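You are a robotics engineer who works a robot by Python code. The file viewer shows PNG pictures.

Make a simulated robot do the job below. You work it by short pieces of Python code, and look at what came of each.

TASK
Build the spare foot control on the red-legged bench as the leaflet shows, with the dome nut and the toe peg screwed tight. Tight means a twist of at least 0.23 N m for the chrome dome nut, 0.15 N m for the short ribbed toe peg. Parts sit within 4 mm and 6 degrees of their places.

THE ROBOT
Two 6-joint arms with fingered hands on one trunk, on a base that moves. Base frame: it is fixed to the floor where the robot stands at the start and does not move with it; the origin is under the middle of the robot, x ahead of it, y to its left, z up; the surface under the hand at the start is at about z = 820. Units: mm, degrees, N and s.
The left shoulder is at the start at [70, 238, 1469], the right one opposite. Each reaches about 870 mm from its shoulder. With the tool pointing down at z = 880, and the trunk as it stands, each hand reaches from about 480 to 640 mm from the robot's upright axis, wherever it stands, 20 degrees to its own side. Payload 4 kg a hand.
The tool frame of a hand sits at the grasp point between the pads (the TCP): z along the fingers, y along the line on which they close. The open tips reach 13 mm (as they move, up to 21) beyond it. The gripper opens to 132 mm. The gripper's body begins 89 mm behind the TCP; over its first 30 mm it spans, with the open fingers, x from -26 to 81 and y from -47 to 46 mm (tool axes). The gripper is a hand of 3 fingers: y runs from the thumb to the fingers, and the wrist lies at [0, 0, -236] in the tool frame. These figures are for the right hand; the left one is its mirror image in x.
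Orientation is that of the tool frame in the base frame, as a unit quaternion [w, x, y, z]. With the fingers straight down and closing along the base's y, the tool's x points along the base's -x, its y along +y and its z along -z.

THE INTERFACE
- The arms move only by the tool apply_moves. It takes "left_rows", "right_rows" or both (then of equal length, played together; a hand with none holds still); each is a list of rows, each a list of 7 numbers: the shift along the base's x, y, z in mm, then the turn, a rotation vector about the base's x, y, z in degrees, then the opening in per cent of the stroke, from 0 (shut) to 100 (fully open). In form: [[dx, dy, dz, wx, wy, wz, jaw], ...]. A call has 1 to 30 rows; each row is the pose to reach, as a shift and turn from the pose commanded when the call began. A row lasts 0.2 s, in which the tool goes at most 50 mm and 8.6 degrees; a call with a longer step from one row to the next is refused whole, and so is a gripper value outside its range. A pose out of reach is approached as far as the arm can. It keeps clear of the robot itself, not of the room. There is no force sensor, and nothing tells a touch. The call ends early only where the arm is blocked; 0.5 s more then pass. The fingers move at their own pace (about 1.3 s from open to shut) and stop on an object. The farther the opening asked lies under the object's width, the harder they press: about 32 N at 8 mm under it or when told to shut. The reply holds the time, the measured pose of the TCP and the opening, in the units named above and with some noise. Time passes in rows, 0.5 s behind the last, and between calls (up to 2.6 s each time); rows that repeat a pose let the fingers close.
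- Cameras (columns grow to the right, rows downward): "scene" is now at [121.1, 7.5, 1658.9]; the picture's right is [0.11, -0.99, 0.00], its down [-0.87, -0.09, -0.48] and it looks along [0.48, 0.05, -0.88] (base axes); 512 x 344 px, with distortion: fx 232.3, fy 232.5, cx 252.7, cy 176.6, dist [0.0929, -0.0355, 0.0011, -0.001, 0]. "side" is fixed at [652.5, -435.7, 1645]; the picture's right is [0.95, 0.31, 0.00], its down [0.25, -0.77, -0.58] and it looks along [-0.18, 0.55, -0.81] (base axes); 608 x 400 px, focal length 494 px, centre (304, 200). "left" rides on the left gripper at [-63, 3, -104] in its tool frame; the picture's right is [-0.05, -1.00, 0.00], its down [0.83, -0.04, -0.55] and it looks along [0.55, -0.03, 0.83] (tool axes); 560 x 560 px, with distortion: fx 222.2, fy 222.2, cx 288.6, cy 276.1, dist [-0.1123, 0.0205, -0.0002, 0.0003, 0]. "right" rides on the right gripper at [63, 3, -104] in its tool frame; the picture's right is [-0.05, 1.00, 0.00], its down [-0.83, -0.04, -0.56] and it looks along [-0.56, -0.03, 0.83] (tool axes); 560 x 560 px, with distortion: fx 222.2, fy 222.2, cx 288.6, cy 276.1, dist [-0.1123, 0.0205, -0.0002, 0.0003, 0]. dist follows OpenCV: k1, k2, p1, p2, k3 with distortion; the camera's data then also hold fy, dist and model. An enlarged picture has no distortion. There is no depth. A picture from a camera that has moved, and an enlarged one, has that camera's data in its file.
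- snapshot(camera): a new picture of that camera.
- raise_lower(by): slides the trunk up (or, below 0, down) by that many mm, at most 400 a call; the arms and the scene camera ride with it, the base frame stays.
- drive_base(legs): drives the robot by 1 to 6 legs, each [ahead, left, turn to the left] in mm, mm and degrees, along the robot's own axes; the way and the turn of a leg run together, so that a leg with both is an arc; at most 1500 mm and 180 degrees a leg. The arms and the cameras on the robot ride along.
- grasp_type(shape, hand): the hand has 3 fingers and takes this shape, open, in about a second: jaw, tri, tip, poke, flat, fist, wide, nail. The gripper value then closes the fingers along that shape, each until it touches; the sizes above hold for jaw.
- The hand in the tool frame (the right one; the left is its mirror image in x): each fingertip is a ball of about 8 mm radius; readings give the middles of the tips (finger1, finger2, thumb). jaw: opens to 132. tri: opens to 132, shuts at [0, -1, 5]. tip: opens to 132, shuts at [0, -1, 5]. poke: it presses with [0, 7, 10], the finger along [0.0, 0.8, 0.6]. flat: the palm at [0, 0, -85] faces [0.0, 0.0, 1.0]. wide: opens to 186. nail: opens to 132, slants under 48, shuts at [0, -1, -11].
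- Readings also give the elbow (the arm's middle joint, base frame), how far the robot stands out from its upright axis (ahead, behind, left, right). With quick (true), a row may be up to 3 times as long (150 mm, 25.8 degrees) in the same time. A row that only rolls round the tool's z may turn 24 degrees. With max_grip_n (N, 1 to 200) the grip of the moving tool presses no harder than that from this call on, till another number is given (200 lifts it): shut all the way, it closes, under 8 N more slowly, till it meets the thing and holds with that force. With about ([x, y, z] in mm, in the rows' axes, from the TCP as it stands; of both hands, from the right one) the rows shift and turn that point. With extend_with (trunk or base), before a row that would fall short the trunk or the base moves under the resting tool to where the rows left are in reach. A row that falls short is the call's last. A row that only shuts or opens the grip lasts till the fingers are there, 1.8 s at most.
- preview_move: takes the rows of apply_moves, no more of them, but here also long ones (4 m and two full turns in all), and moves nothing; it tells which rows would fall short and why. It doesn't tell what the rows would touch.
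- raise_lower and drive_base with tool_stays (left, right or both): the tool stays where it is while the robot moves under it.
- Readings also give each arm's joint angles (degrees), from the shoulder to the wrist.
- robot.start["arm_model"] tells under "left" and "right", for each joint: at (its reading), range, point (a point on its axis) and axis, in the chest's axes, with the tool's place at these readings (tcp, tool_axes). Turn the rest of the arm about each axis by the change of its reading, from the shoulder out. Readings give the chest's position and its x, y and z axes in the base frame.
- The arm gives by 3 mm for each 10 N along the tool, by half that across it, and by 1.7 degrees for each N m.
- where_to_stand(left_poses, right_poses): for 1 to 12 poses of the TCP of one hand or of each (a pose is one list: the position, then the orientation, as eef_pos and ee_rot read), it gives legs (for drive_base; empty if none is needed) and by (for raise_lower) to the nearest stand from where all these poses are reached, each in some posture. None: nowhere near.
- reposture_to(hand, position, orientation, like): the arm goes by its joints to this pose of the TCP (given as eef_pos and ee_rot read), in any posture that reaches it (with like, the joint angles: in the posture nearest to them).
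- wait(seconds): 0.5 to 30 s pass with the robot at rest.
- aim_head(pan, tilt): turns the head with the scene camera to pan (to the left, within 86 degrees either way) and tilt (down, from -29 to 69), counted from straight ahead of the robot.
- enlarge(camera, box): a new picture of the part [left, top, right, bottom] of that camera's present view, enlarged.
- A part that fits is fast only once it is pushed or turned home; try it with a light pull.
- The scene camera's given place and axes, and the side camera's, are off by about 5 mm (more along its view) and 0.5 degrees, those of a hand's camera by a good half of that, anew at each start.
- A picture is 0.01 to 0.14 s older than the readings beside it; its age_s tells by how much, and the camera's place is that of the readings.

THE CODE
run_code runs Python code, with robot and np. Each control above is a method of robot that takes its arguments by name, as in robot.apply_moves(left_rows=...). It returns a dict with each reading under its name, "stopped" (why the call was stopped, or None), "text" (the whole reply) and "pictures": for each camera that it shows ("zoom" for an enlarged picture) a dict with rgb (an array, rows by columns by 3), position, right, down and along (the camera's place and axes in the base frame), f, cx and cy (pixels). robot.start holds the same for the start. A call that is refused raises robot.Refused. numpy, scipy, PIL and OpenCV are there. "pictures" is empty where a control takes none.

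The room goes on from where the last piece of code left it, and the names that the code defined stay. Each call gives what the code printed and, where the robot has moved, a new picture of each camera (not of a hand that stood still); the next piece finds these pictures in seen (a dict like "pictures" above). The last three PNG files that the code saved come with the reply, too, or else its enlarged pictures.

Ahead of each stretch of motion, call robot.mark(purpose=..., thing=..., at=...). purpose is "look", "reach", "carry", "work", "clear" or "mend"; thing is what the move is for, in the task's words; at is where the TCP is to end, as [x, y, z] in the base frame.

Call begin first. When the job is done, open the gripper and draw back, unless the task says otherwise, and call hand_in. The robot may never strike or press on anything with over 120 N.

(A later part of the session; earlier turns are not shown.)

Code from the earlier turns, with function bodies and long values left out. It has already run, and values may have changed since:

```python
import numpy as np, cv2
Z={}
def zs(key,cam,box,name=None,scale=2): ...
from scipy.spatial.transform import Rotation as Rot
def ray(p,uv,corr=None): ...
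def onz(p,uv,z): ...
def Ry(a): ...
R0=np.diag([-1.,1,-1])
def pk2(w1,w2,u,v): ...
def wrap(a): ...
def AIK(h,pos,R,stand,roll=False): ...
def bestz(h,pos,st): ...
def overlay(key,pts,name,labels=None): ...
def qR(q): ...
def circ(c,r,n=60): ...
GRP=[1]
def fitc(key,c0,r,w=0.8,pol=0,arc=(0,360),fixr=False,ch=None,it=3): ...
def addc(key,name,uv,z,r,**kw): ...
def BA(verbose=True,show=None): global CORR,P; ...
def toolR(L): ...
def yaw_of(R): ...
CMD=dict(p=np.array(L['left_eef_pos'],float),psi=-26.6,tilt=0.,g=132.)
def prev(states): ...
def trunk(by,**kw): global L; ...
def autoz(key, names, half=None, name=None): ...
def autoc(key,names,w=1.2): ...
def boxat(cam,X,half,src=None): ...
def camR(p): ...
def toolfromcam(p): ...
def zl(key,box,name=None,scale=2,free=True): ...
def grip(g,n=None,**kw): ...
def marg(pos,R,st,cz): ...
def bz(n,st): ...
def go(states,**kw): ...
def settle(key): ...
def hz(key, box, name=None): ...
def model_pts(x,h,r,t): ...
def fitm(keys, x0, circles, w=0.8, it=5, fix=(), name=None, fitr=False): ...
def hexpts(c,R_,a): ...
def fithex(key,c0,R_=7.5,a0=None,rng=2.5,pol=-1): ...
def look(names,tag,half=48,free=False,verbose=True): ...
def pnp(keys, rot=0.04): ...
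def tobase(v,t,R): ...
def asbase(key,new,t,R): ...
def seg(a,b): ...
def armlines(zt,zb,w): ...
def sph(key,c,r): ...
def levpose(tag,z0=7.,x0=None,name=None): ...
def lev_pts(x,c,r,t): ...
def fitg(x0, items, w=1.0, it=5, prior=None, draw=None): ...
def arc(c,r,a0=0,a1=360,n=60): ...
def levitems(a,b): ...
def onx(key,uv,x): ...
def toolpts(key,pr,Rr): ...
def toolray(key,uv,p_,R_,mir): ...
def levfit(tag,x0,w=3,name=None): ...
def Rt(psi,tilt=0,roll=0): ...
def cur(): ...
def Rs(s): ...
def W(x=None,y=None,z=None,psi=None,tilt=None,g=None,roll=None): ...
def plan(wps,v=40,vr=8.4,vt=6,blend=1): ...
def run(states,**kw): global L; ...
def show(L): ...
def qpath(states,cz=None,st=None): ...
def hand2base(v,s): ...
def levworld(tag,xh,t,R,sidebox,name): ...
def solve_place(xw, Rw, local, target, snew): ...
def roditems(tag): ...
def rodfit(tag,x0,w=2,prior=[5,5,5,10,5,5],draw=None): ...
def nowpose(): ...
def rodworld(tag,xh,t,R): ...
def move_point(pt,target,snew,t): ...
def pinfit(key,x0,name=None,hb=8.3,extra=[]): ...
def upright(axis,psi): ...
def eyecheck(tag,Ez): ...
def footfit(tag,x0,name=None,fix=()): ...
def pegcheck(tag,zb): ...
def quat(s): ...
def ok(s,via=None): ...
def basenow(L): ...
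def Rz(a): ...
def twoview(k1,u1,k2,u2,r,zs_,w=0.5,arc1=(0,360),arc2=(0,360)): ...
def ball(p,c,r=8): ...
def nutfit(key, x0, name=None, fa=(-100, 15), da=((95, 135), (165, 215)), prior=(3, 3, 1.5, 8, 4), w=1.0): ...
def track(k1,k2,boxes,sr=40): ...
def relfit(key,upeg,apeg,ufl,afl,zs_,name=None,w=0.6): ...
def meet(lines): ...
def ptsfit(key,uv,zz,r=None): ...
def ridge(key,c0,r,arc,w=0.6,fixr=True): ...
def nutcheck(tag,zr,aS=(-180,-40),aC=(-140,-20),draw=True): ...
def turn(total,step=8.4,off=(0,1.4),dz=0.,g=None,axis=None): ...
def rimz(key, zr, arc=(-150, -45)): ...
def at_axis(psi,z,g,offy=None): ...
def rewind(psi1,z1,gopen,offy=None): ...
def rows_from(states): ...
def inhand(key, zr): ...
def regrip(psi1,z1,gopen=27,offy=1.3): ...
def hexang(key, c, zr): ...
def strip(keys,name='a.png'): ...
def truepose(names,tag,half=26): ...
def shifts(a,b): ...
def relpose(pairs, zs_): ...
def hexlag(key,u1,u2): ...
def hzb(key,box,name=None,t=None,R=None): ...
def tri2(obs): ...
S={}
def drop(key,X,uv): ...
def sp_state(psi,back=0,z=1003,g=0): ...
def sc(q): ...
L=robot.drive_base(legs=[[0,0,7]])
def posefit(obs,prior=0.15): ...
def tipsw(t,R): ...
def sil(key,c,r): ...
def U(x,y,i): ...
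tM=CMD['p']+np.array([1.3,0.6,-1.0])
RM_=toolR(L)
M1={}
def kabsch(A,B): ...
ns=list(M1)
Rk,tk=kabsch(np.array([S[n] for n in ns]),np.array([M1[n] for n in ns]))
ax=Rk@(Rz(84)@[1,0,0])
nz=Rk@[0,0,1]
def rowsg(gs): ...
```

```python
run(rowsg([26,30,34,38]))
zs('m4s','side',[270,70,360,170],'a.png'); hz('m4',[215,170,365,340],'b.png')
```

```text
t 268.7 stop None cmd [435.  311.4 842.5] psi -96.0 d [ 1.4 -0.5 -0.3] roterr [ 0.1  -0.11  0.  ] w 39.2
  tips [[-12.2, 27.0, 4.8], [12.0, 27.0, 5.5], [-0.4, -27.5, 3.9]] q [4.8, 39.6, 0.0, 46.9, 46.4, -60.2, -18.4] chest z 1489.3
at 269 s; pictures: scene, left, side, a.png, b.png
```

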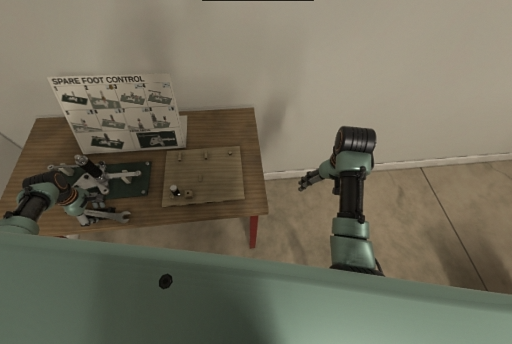

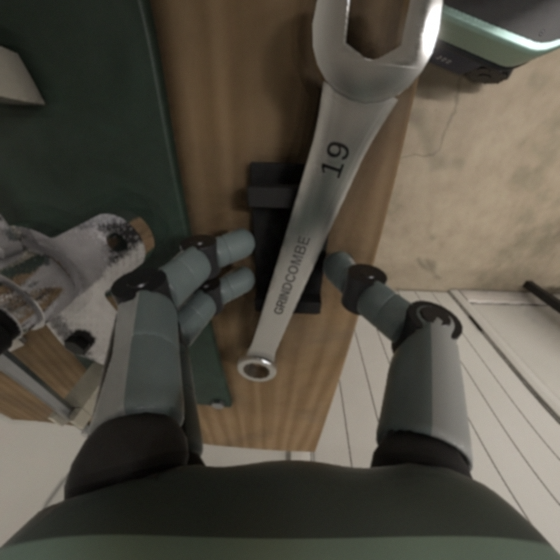

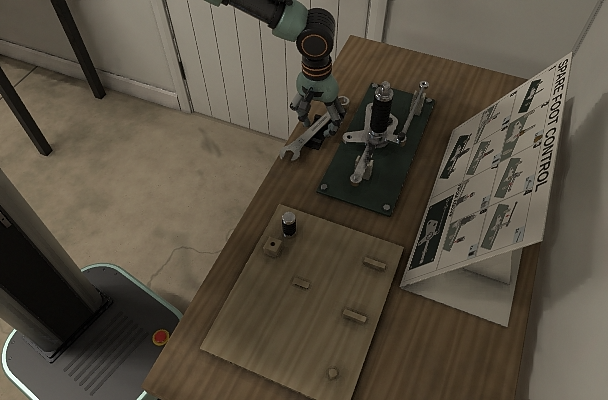

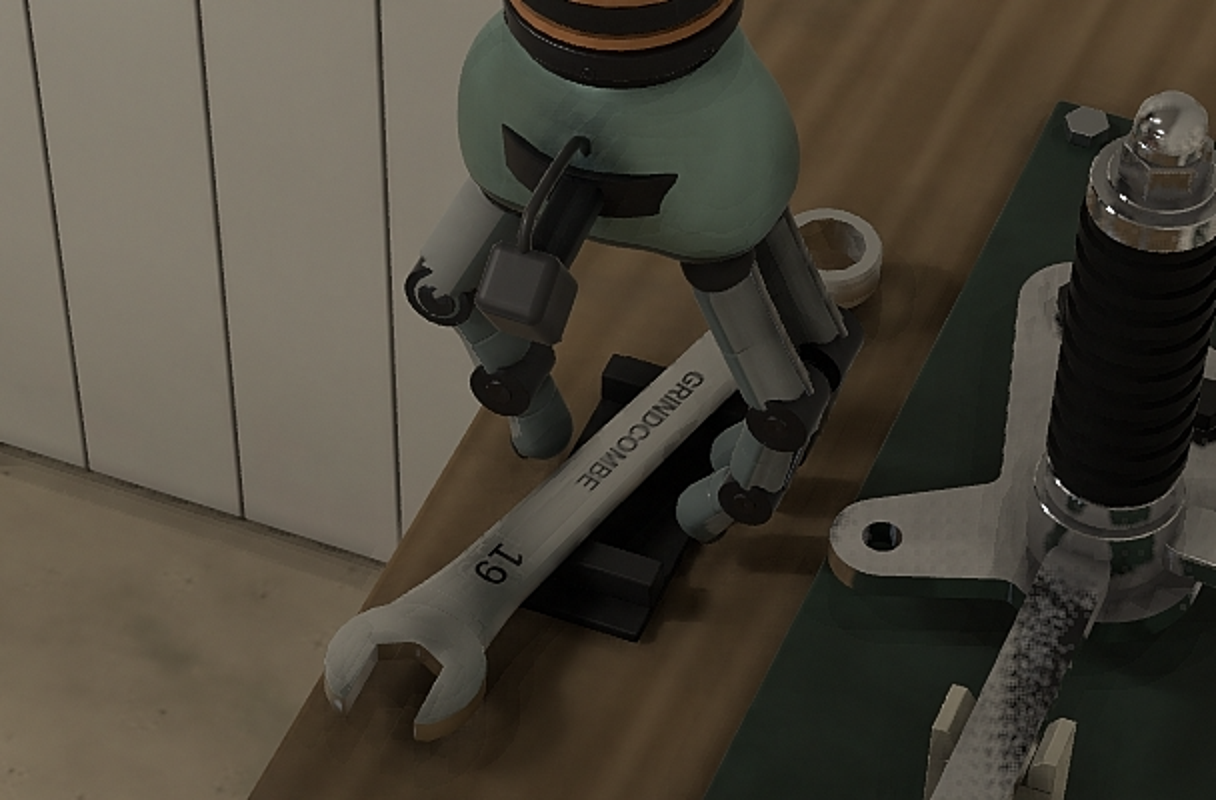

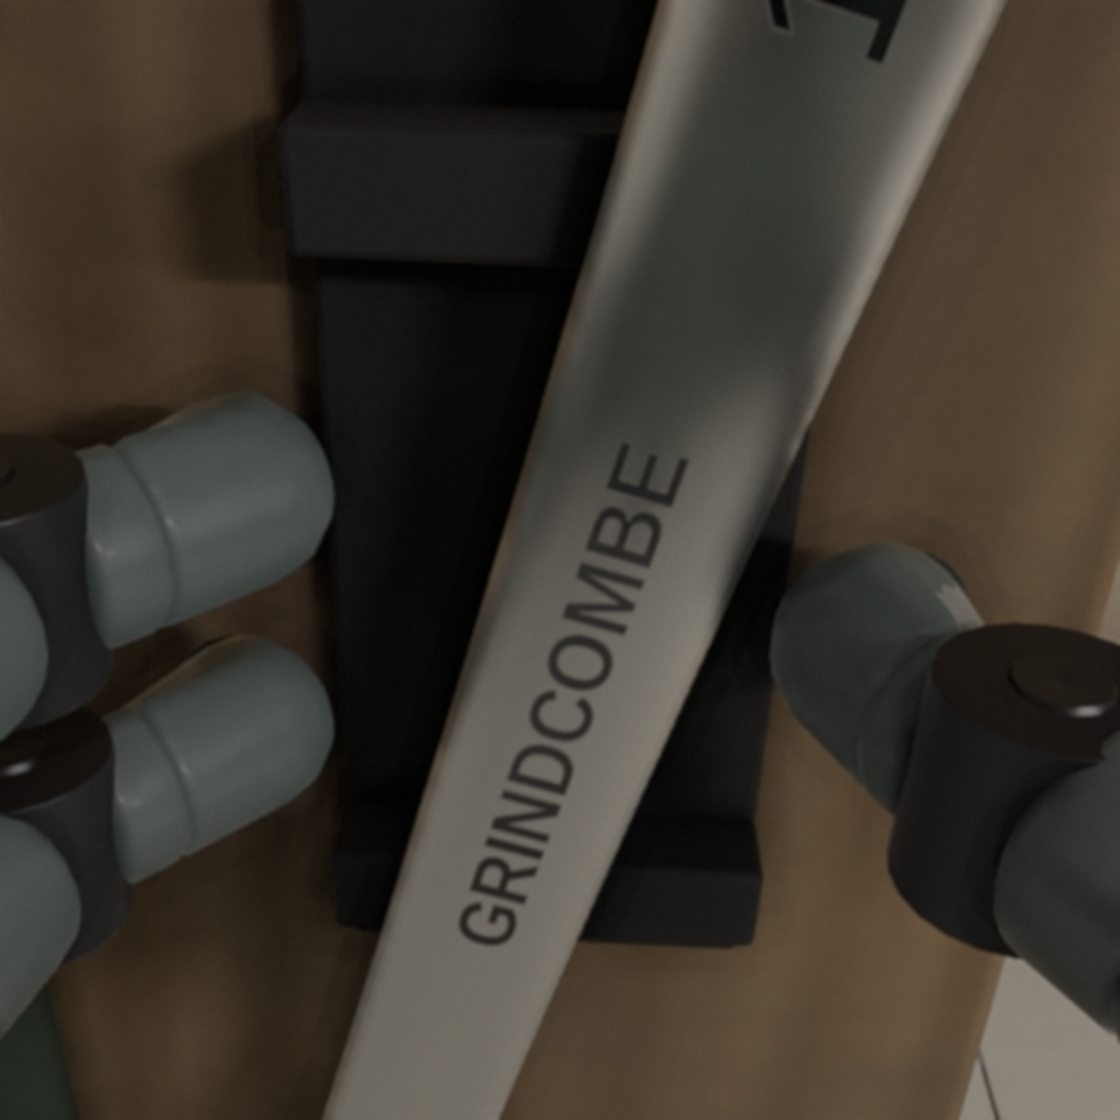

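```python
run(rowsg([32,27,23,19.5,16.4]),max_grip_n=6)
zs('m5s','side',[270,70,360,170],'a.png')
```

```text
t 271.0 stop None cmd [435.  311.4 842.5] psi -96.0 d [ 1.  -0.3  0. ] roterr [ 0.1  -0.11  0.  ] w 22.9
  tips [[-12.1, 15.8, 3.9], [12.0, 19.1, 4.9], [-0.1, -18.2, 3.5]] q [4.8, 39.6, 0.0, 47.0, 46.4, -60.2, -18.4] chest z 1488.7
at 271 s; pictures: scene, left, side, a.png
```

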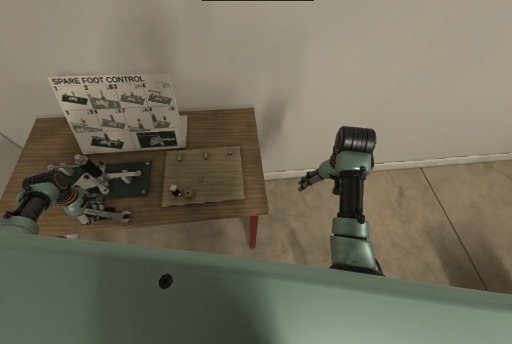

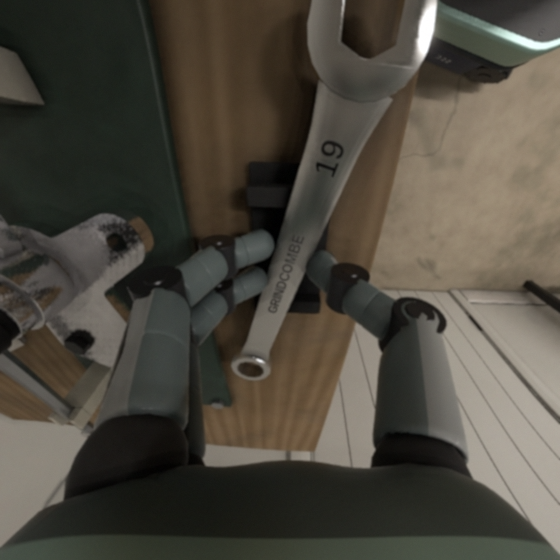

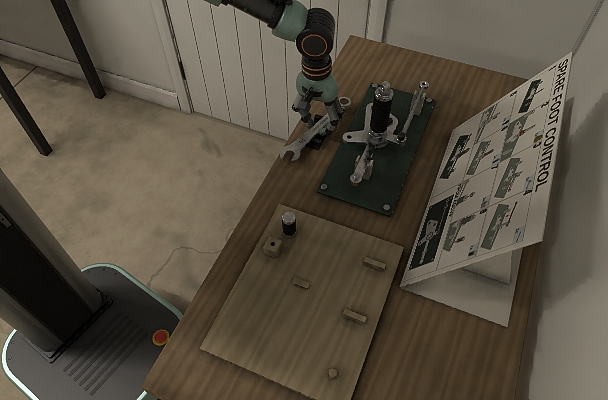

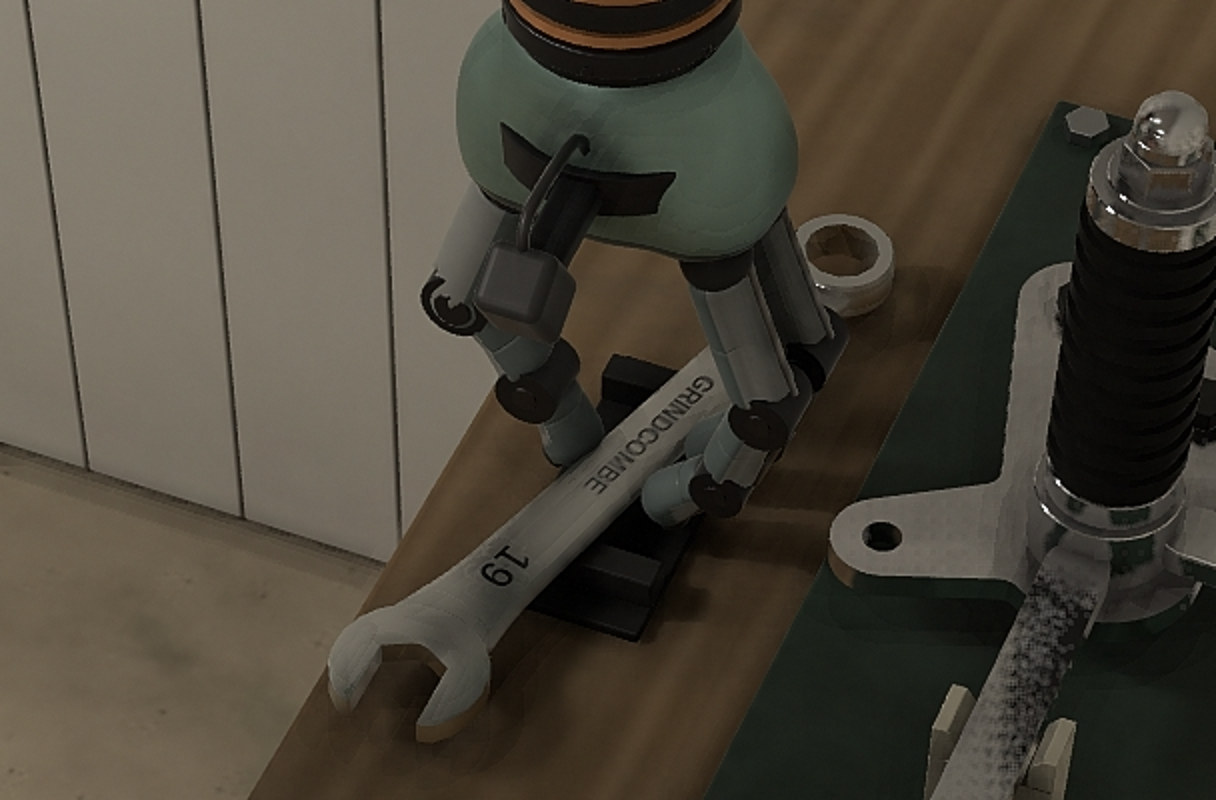

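```python
run(rowsg([13,13]),max_grip_n=13)
zs('m6s','side',[270,70,360,170],'a.png')
```

```text
t 271.9 stop None cmd [435.  311.4 842.5] psi -96.0 d [ 1.4 -0.5 -0.1] roterr [-0.07 -0.27 -0.16] w 20.5
  tips [[-11.8, 14.4, 4.7], [11.8, 18.6, 4.7], [0.0, -16.2, 3.2]] q [4.8, 39.6, 0.0, 47.0, 46.4, -60.2, -18.4] chest z 1488.7
at 272 s; pictures: scene, side, a.png
```

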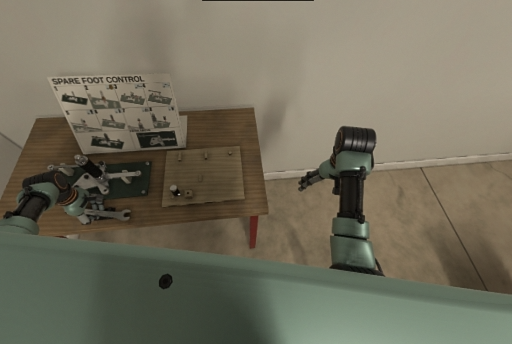

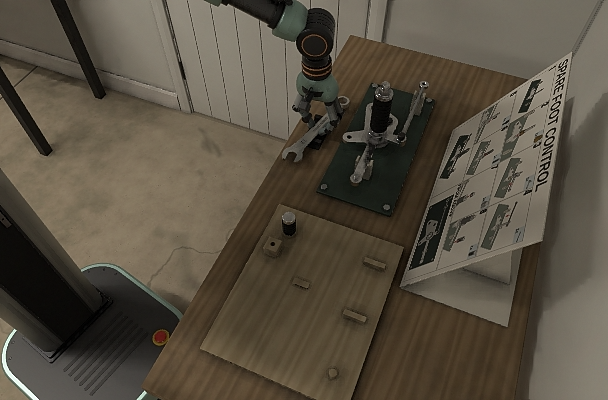

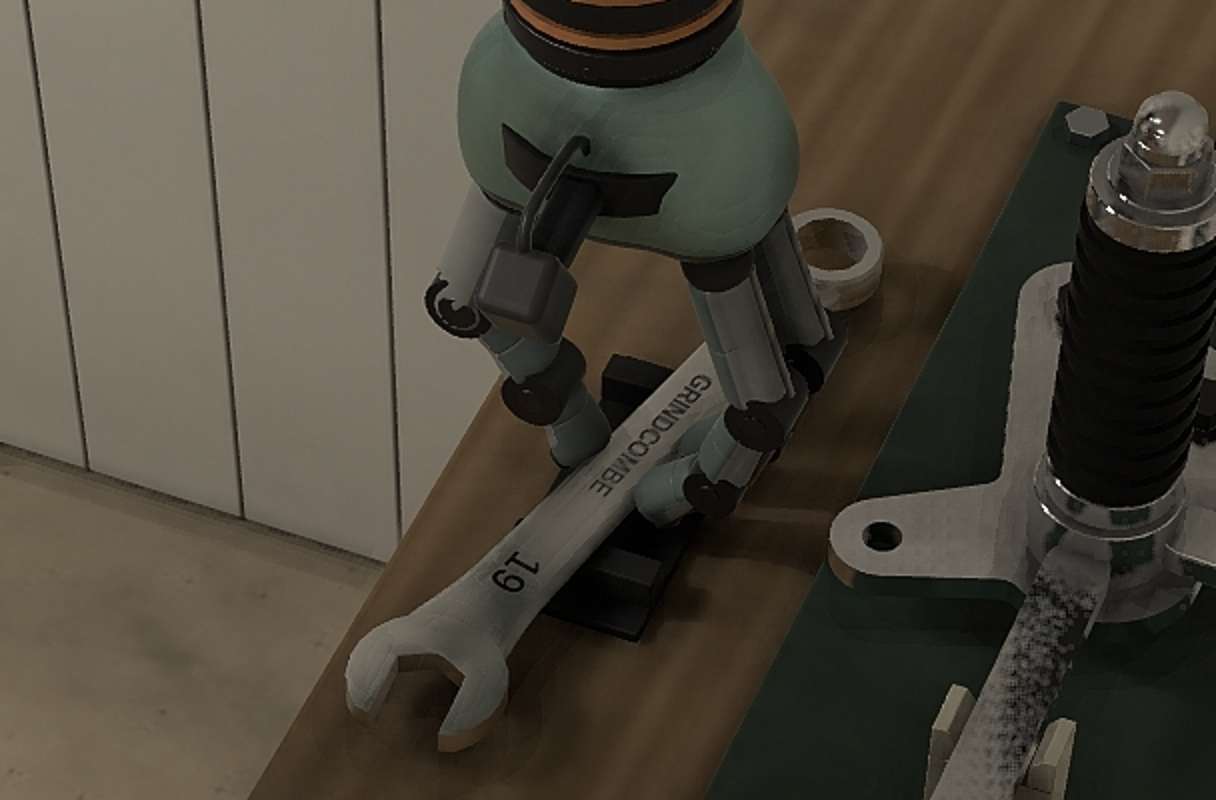

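```python
go(plan([W(434.3,311.6,psi=-82.5)],vr=4.5,blend=0.3))
run(rowsg([30,30]))
zs('m7s','side',[270,70,360,170],'a.png')
```

```text
t 273.3 stop None cmd [434.3 311.6 842.5] psi -82.5 d [ 0.4 -0.6  0.7] roterr [ 0.2  -0.1  -0.12] w 19.2
  tips [[-11.8, 14.4, 4.7], [12.3, 19.5, 5.0], [0.0, -16.2, 3.2]] q [4.5, 39.5, 0.0, 47.5, 45.6, -60.3, -4.2] chest z 1488.7
t 274.7 stop None cmd [434.3 311.6 842.5] psi -82.5 d [0.7 0.1 0. ] roterr [0.19 0.06 0.05] w 30.1
  tips [[-11.9, 21.9, 4.9], [12.0, 23.8, 5.0], [0.0, -24.0, 4.0]] q [4.6, 39.4, 0.0, 47.3, 45.5, -60.2, -4.2] chest z 1488.7
at 275 s; pictures: scene, left, side, a.png
```

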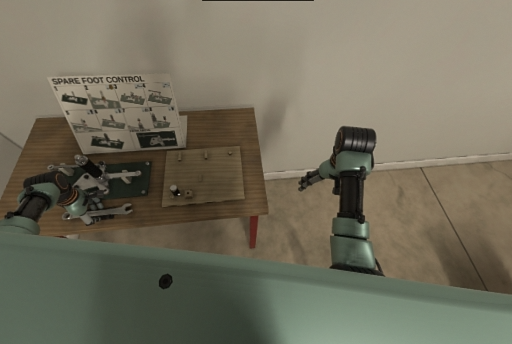

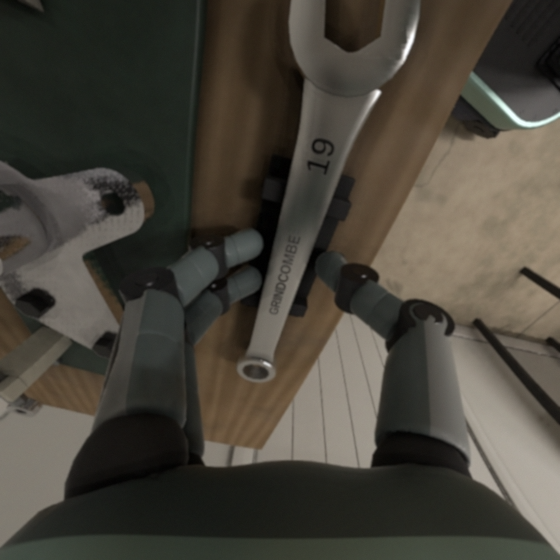

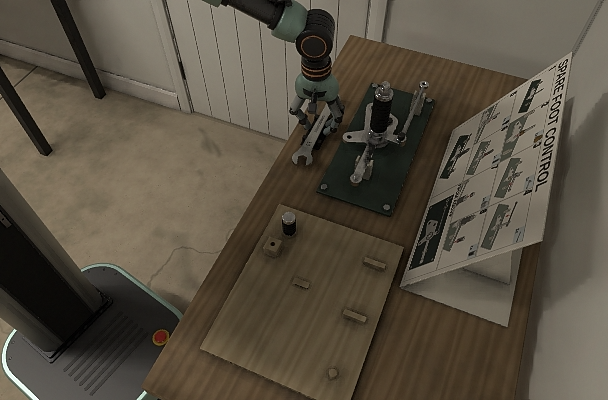

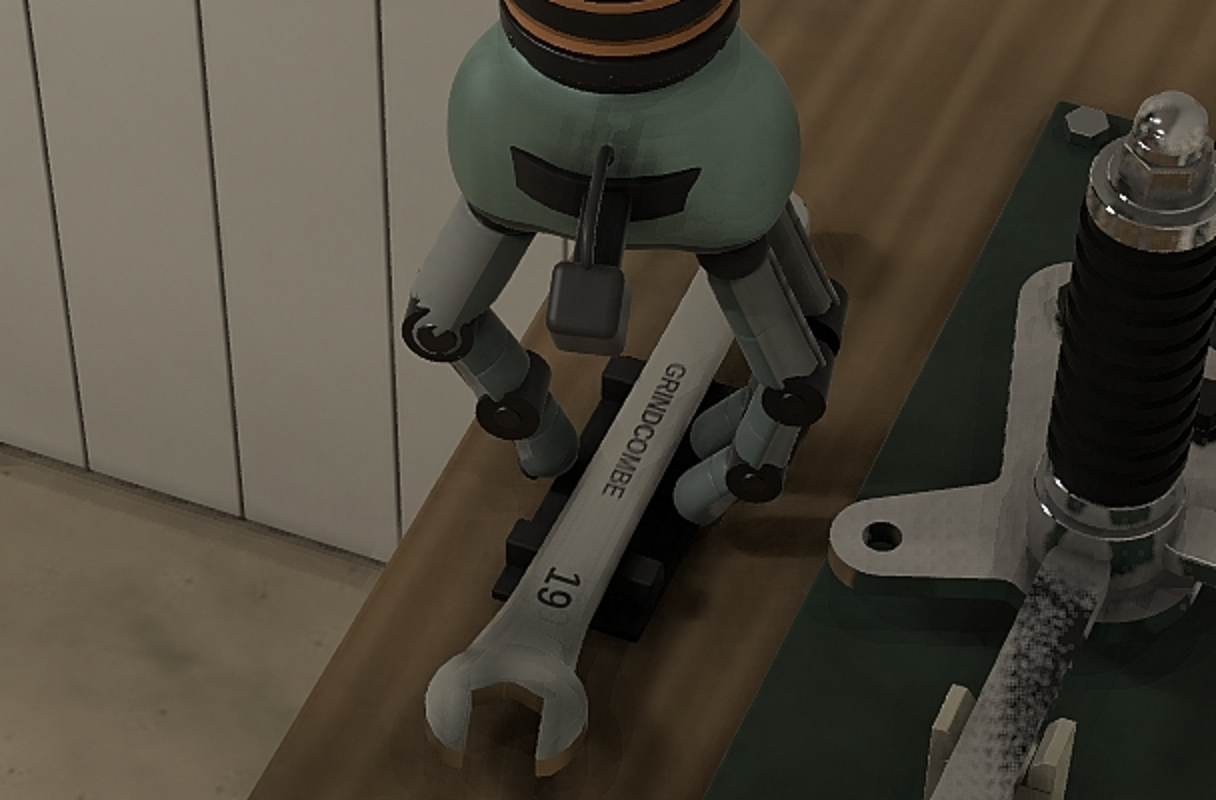

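```python
robot.mark(purpose='clear',thing='spanner',at=[436,311,885])
sts=plan([W(435,311,885,roll=0),W(470,306,1010,-58),W(530,302,1046,-46),W(570,300,1046,-44.6)],v=[16,42,40,25],blend=1.2)
print(len(sts)); print(np.round(qpath(list(sts[::3])+[np.array([570,300,984,-45,0,20,5.]),np.array([570,300,984,-85,0,20,5.])]),0))
go(sts[:3]); robot.mark(purpose='reach',thing='dome nut',at=[570,300,985]); go(sts[3:])
L=robot.grasp_type(shape='nail',hand='left'); CMD['g']=132; GRP[0]+=1; show(L)
```

```text
11
[[  4.  40.   0.  48.  46. -61.  -4.  23.]
 [ -1.  46.   0.  61.  50. -70.   7.  36.]
 [  1.  56.   0.  73.  57. -82.  37.  33.]
 [ 28.  46.   0.  52.  39. -90.  37.  25.]
 [ 28.  41.   0.  44.  33. -77.  35.  19.]
 [ 27.  42.   0.  44.  38. -76.  -7.  19.]]
t 275.8 stop None cmd [435.07 311.08 878.27] psi -82.4 d [0.63 0.72 0.73] roterr [ 0.16 -0.29 -0.09] w 30.4
  tips [[-11.7, 22.9, 4.3], [12.0, 23.8, 5.0], [0.0, -24.0, 4.0]] q [0.2, 43.6, 0.0, 57.3, 48.2, -66.5, 1.1] chest z 1488.7
t 277.8 stop None cmd [ 570.  300. 1046.] psi -44.6 d [ 1.7  1.8 -0.4] roterr [ 0.3   0.13 -0.07] w 30.4
  tips [[-11.7, 22.9, 4.3], [12.0, 23.8, 5.0], [0.0, -24.0, 4.0]] q [31.8, 44.5, 0.0, 48.3, 36.3, -89.4, 34.8] chest z 1489.2
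t 278.7 stop None cmd [ 570.  300. 1046.] psi -44.6 d [ 1.8  1.  -2. ] roterr [ 0.41  0.08 -0.07] w 130.9
  tips [[-11.6, 73.6, 6.0], [11.9, 71.8, 5.1], [0.4, -74.9, 5.4]] q [31.9, 44.4, 0.0, 48.1, 36.1, -89.2, 34.7] chest z 1489.2
at 279 s; pictures: scene, left, side
```

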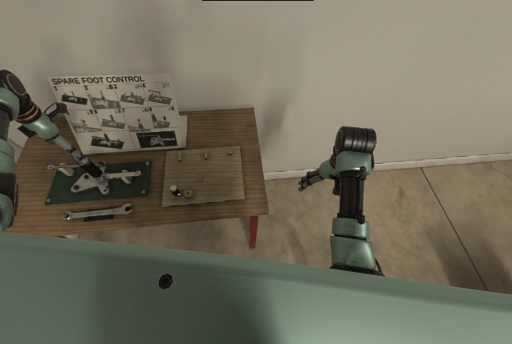

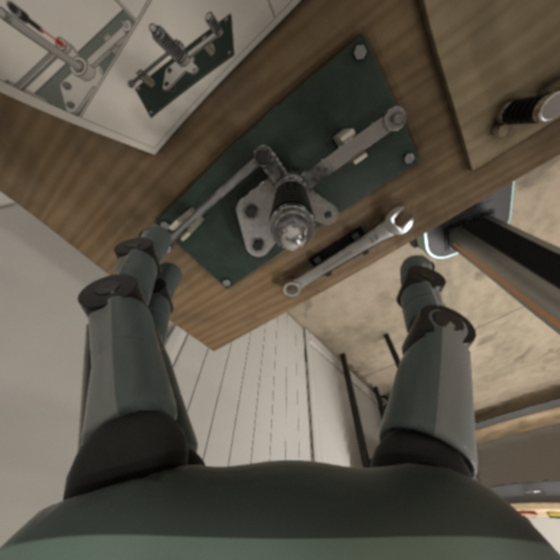

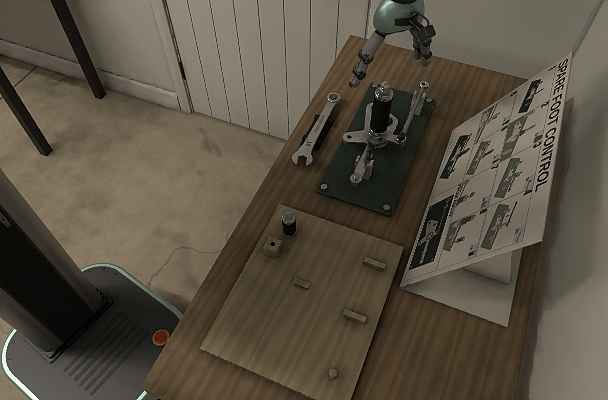

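```python
yd=truepose(['bNR','bFR','bNL','bhole'],'t13')
go(plan([W(569.6,299.6,1025,g=50,roll=2),W(z=1004,g=26,roll=4)],v=[7,6],blend=0.5),max_grip_n=200)
ye=truepose(['bNR','bFR'],'t14')
hz('k1',[215,200,365,350],'a.png'); zs('k1s','side',[352,62,412,102],'b.png')
```

```text
t13 shift [ 2.44  2.71 -3.44] rot [ 0.35  0.03 -0.12] read [ 0.37 -0.02  0.06] res [ 0.07 -0.05 -0.02  0.05 -0.02 -0.02 -0.03  0.01]
t 280.7 stop None cmd [ 569.6  299.6 1004. ] psi -44.6 d [ 2.  -0.4 -1.3] roterr [ 0.13  0.1  -0.1 ] w 29.5
  tips [[-12.4, 21.0, -10.8], [11.9, 21.7, -11.5], [-0.4, -27.1, -12.3]] q [28.1, 42.0, 0.0, 47.9, 33.8, -81.5, 36.1] chest z 1489.2
t14 shift [ 1.72  0.59 -2.48] rot [ 0.2  -0.2   0.01] read [ 0.19 -0.2  -0.02] res [-0. -0.  0.  0.]
at 281 s; pictures: scene, left, side, c.png, a.png, b.png
```

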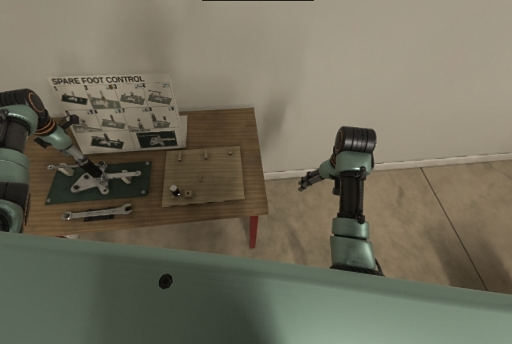

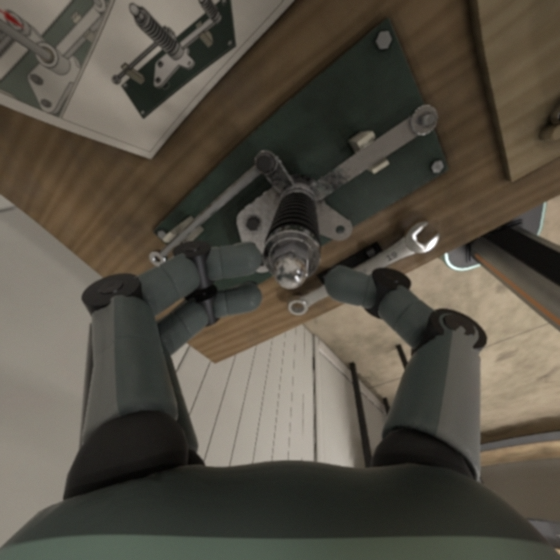

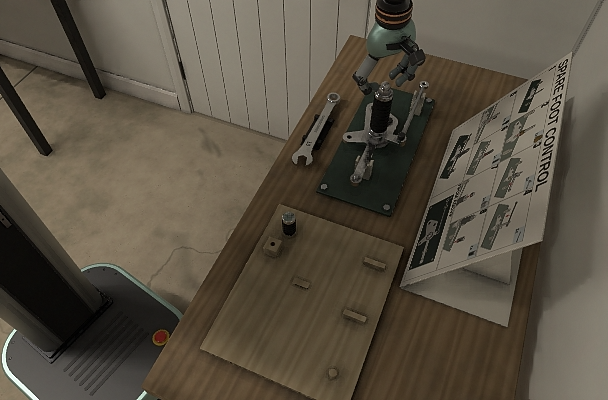

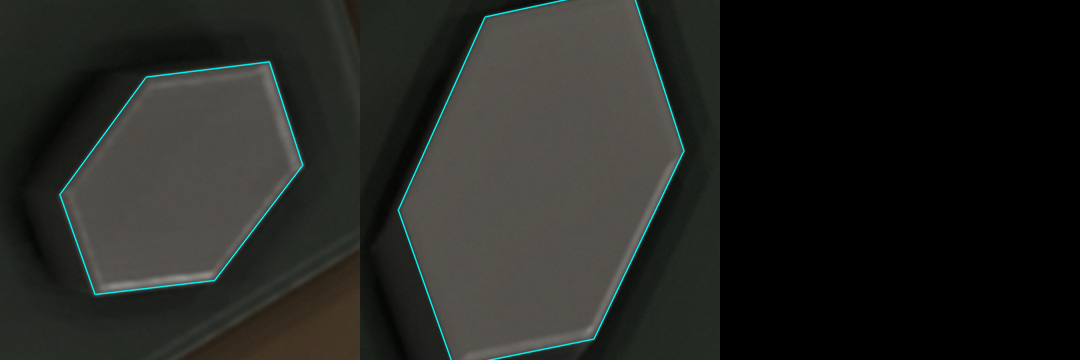

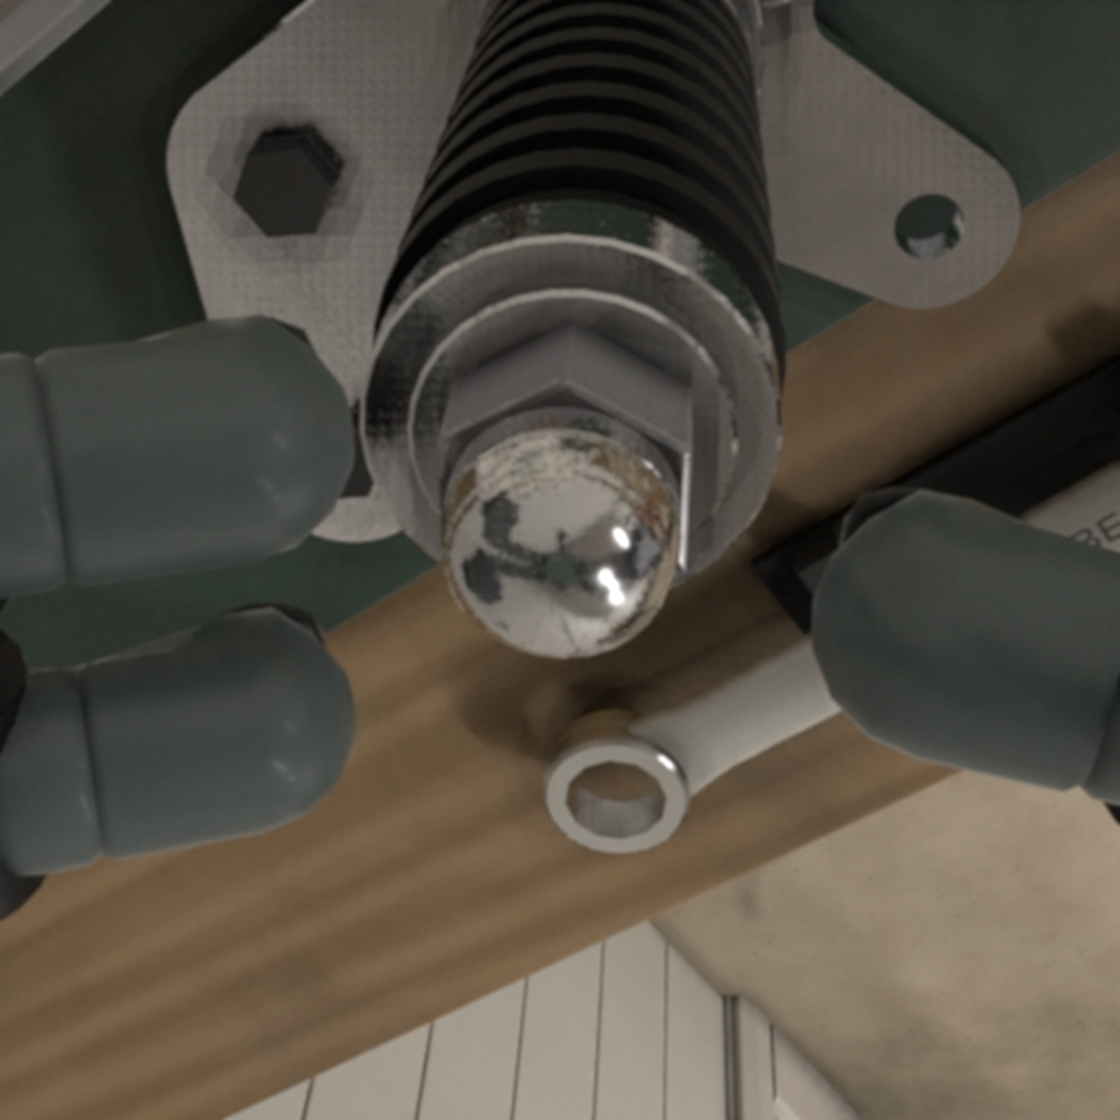

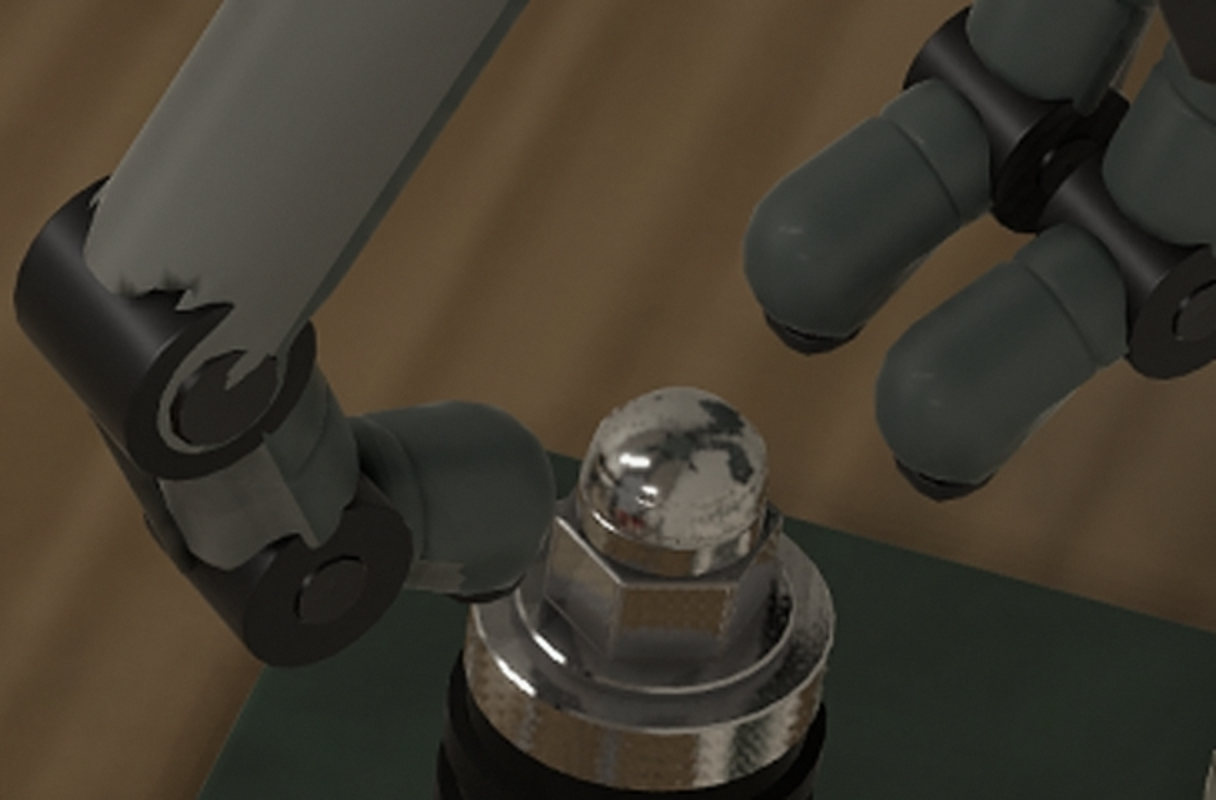

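```python
tK=CMD['p']+ye[:3]; RK=Rot.from_rotvec(np.radians(ye[3:])).as_matrix()@Rs(cur()); asbase('k1','k1w',tK,RK)
Hf=RK@R0.T
def inh(X): return Hf.T@(X-tK)
for n,o in dict(nearF=[('k1w',(238,438)),('k1s',(945,412))],farF=[('k1w',(252,720)),('k1s',(812,265))],thumb=[('k1w',(933,618)),('k1s',(483,476))],dome=[('k1w',(562,543)),('k1s',(674,478))]).items():
    X,e=tri2(o); print(n,X,inh(X),round(e,2))
def onhx(key,uv,x):
    C,d=ray(Z[key],uv); c,dd=inh(C),Hf.T@d; return c+dd*(x-c[0])/dd[0]
for n,uv,x in [('nail near',(940,499),12.2),('nail far',(812,352),-12.2),('nail thumb',(490,602),0.3),('DIP thumb low',(290,667),6)]: v=onhx('k1s',uv,x); print(n,v,tK+Hf@v)
print(tK,np.round(tipsw(tK,RK),1))
```

```text
nearF [ 592.87  306.7  1014.18] [10.77 20.66 11.15] 0.44
farF [ 576.73  322.52 1015.09] [-11.82  20.66  12.05] 0.43
thumb [ 554.69  279.85 1017.69] [  2.44 -24.87  18.08] 0.46
dome [ 569.6   299.92 1005.48] [-1.03 -1.09  4.06] 0.31
nail near [12.2  20.66  0.9 ] [ 594.42  306.25 1003.96]
nail far [-12.2   22.32  -0.57] [ 578.28  324.63 1002.62]
nail thumb [  0.3  -21.9   -0.68] [556.23 284.46 999.2 ]
DIP thumb low [  6.   -47.91   8.97] [ 541.57  261.48 1006.88]
[ 571.32  300.19 1001.52] [[ 594.3  305.8 1013.9]
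 [ 577.4  323.3 1014.6]
 [ 552.   280.  1011.8]]
at 281 s; pictures: none, as the robot has not moved
```

```python
go(plan([W(568.0,299.3,994,g=24,roll=1),W(z=989.6,g=21)],v=[5,2.5],blend=0.4))
yf=truepose(['bNR','bFR'],'t15')
hz('k2',[215,210,365,360],'a.png'); zs('k2s','side',[360,72,406,102],'b.png'); zs('k2c','scene',[72,150,108,176],'c.png')
```

```text
t 282.4 stop None cmd [568.  299.3 989.6] psi -44.6 d [ 0.6 -0.6 -0.8] roterr [ 0.11 -0.01 -0.07] w 21.9
  tips [[-11.7, 17.9, -10.6], [12.4, 19.2, -10.8], [-0.5, -19.8, -12.6]] q [32.6, 40.8, 0.0, 39.4, 33.2, -80.2, 32.0] chest z 1489.2
t15 shift [ 0.86  0.52 -1.37] rot [ 0.18 -0.22 -0.03] read [ 0.18 -0.22  0.02] res [-0. -0.  0.  0.]
at 282 s; pictures: scene, left, side, a.png, b.png, c.png
```

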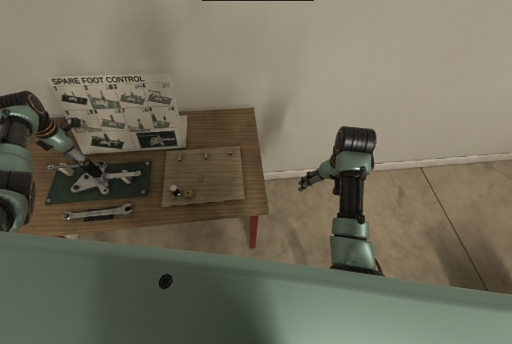

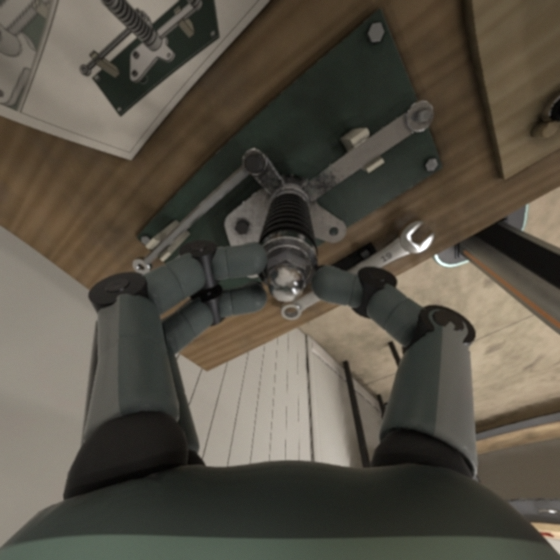

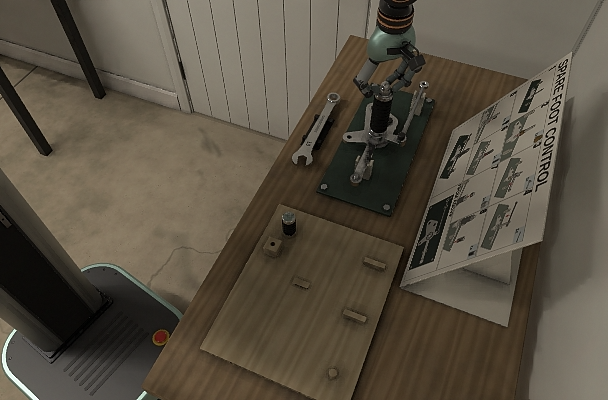

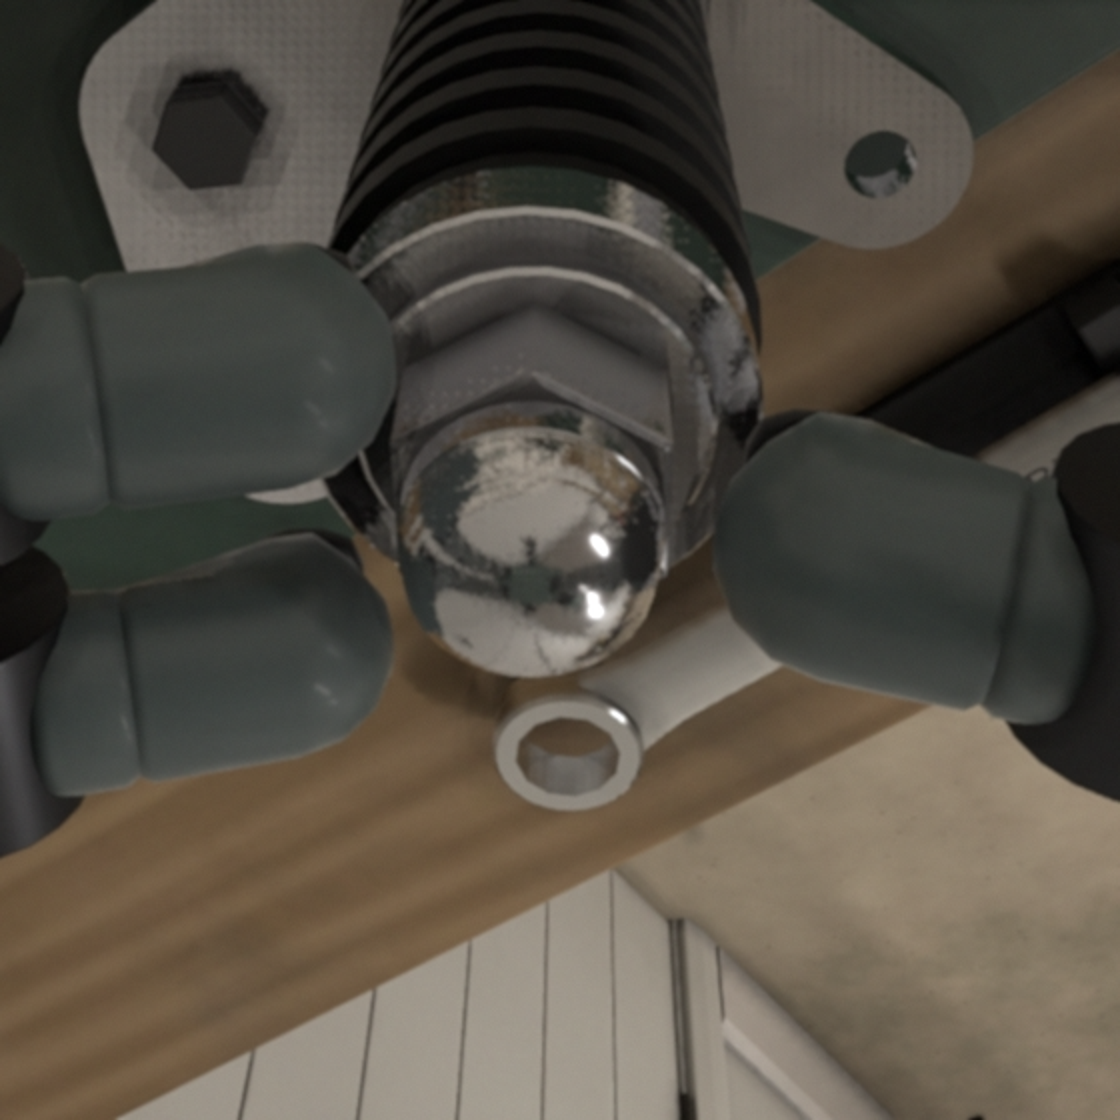

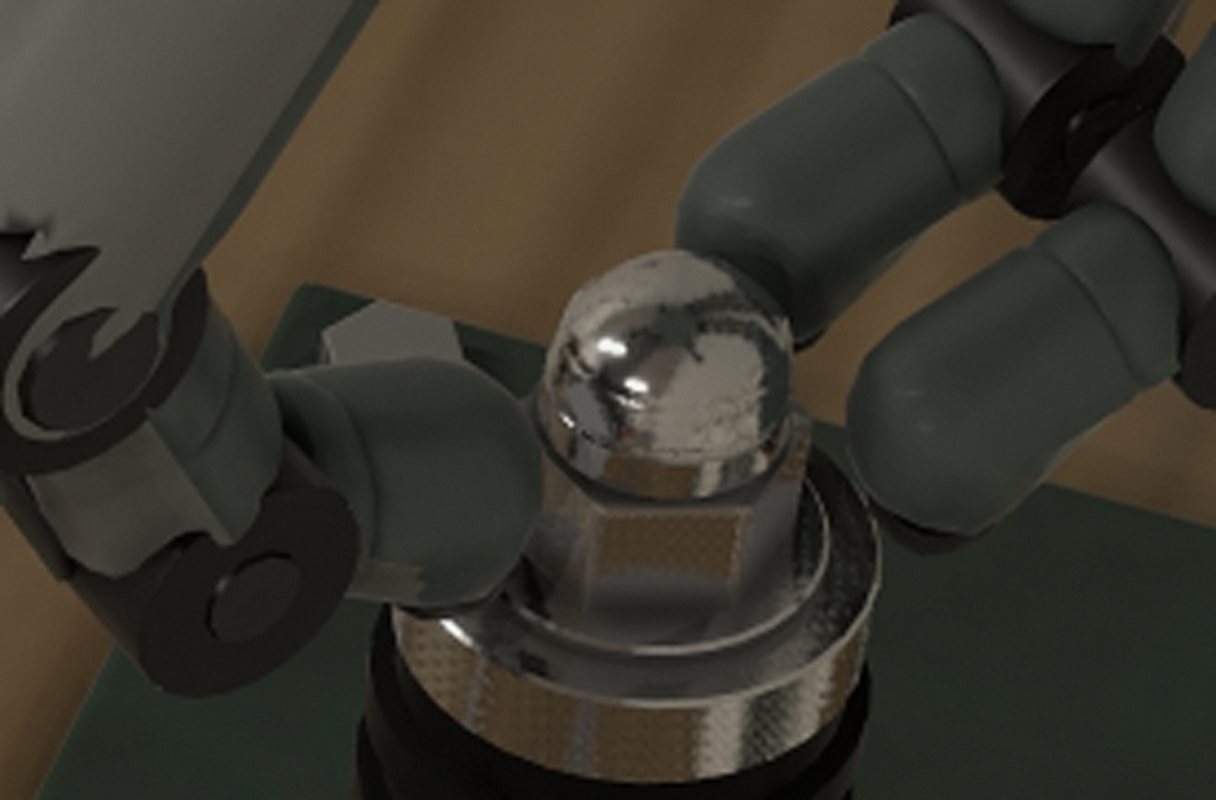

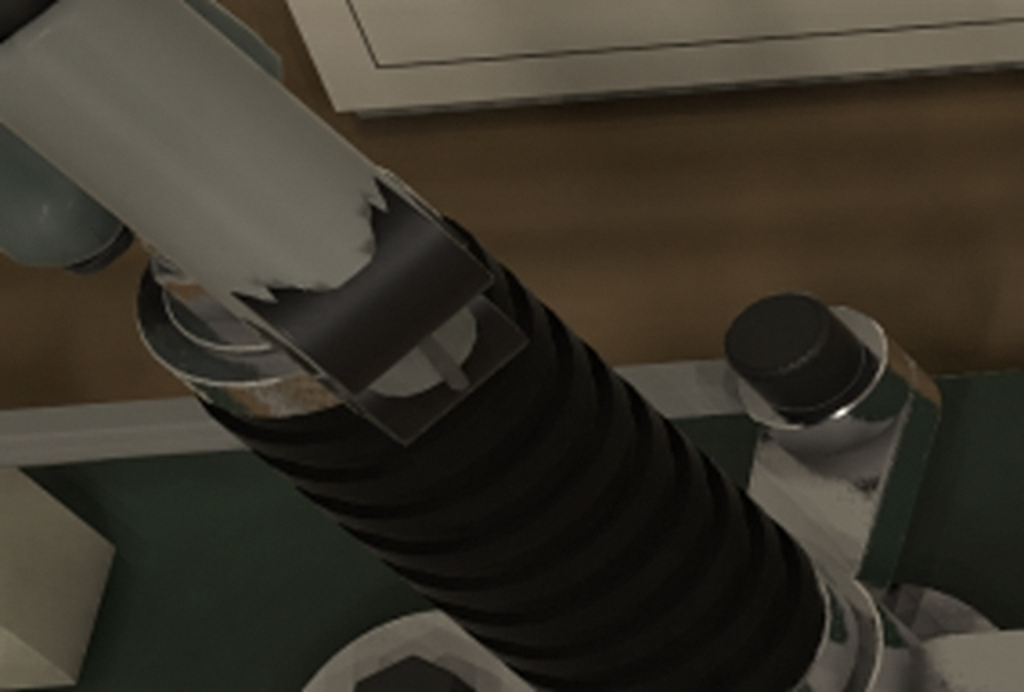

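```python
tK=CMD['p']+yf[:3]; RK=Rot.from_rotvec(np.radians(yf[3:])).as_matrix()@Rs(cur()); asbase('k2','k2w',tK,RK); Hf=RK@R0.T
for n,o in dict(nearF=[('k2w',(280,362)),('k2s',(948,440))],farF=[('k2w',(287,645)),('k2s',(775,232))],thumb=[('k2w',(835,545)),('k2s',(440,478))],nailT=[('k2w',(800,412)),('k2s',(445,613))],nailN=[('k2w',(330,247)),('k2s',(935,552))],nailFar=[('k2w',(320,532)),('k2s',(808,343))]).items():
    X,e=tri2(o); print(n,X,inh(X),round(e,2),'radial',np.hypot(X[0]-569.9,X[1]-300.3).round(1))
print(inh(np.array([569.9,300.3,998])))
overlay('k2s',[circ([569.9,300.3,989],17.2),circ([569.9,300.3,991.2],13.2),circ([569.9,300.3,1001.2],10.6)],'a.png')
overlay('k2w',[circ([569.9,300.3,989],17.2),circ([569.9,300.3,991.2],13.2),circ([569.9,300.3,1001.2],10.6)],'b.png')
```

```text
nearF [ 589.59  303.98 1001.16] [11.83 17.81 12.53] 0.56 radial 20.0
farF [ 573.63  319.76 1002.83] [-10.61  17.87  14.21] 0.02 radial 19.8
thumb [ 556.46  285.05 1004.32] [  1.56 -18.85  16.52] 0.17 radial 20.3
nailT [558.79 284.33 992.15] [  3.72 -18.     4.32] 0.42 radial 19.5
nailN [591.06 298.72 995.  ] [16.57 14.96  6.42] 0.05 radial 21.2
nailFar [577.9  312.61 999.76] [-2.55 15.7  11.18] 0.31 radial 14.7
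[0.41 1.29 9.74]
at 282 s; pictures: a.png, b.png
```

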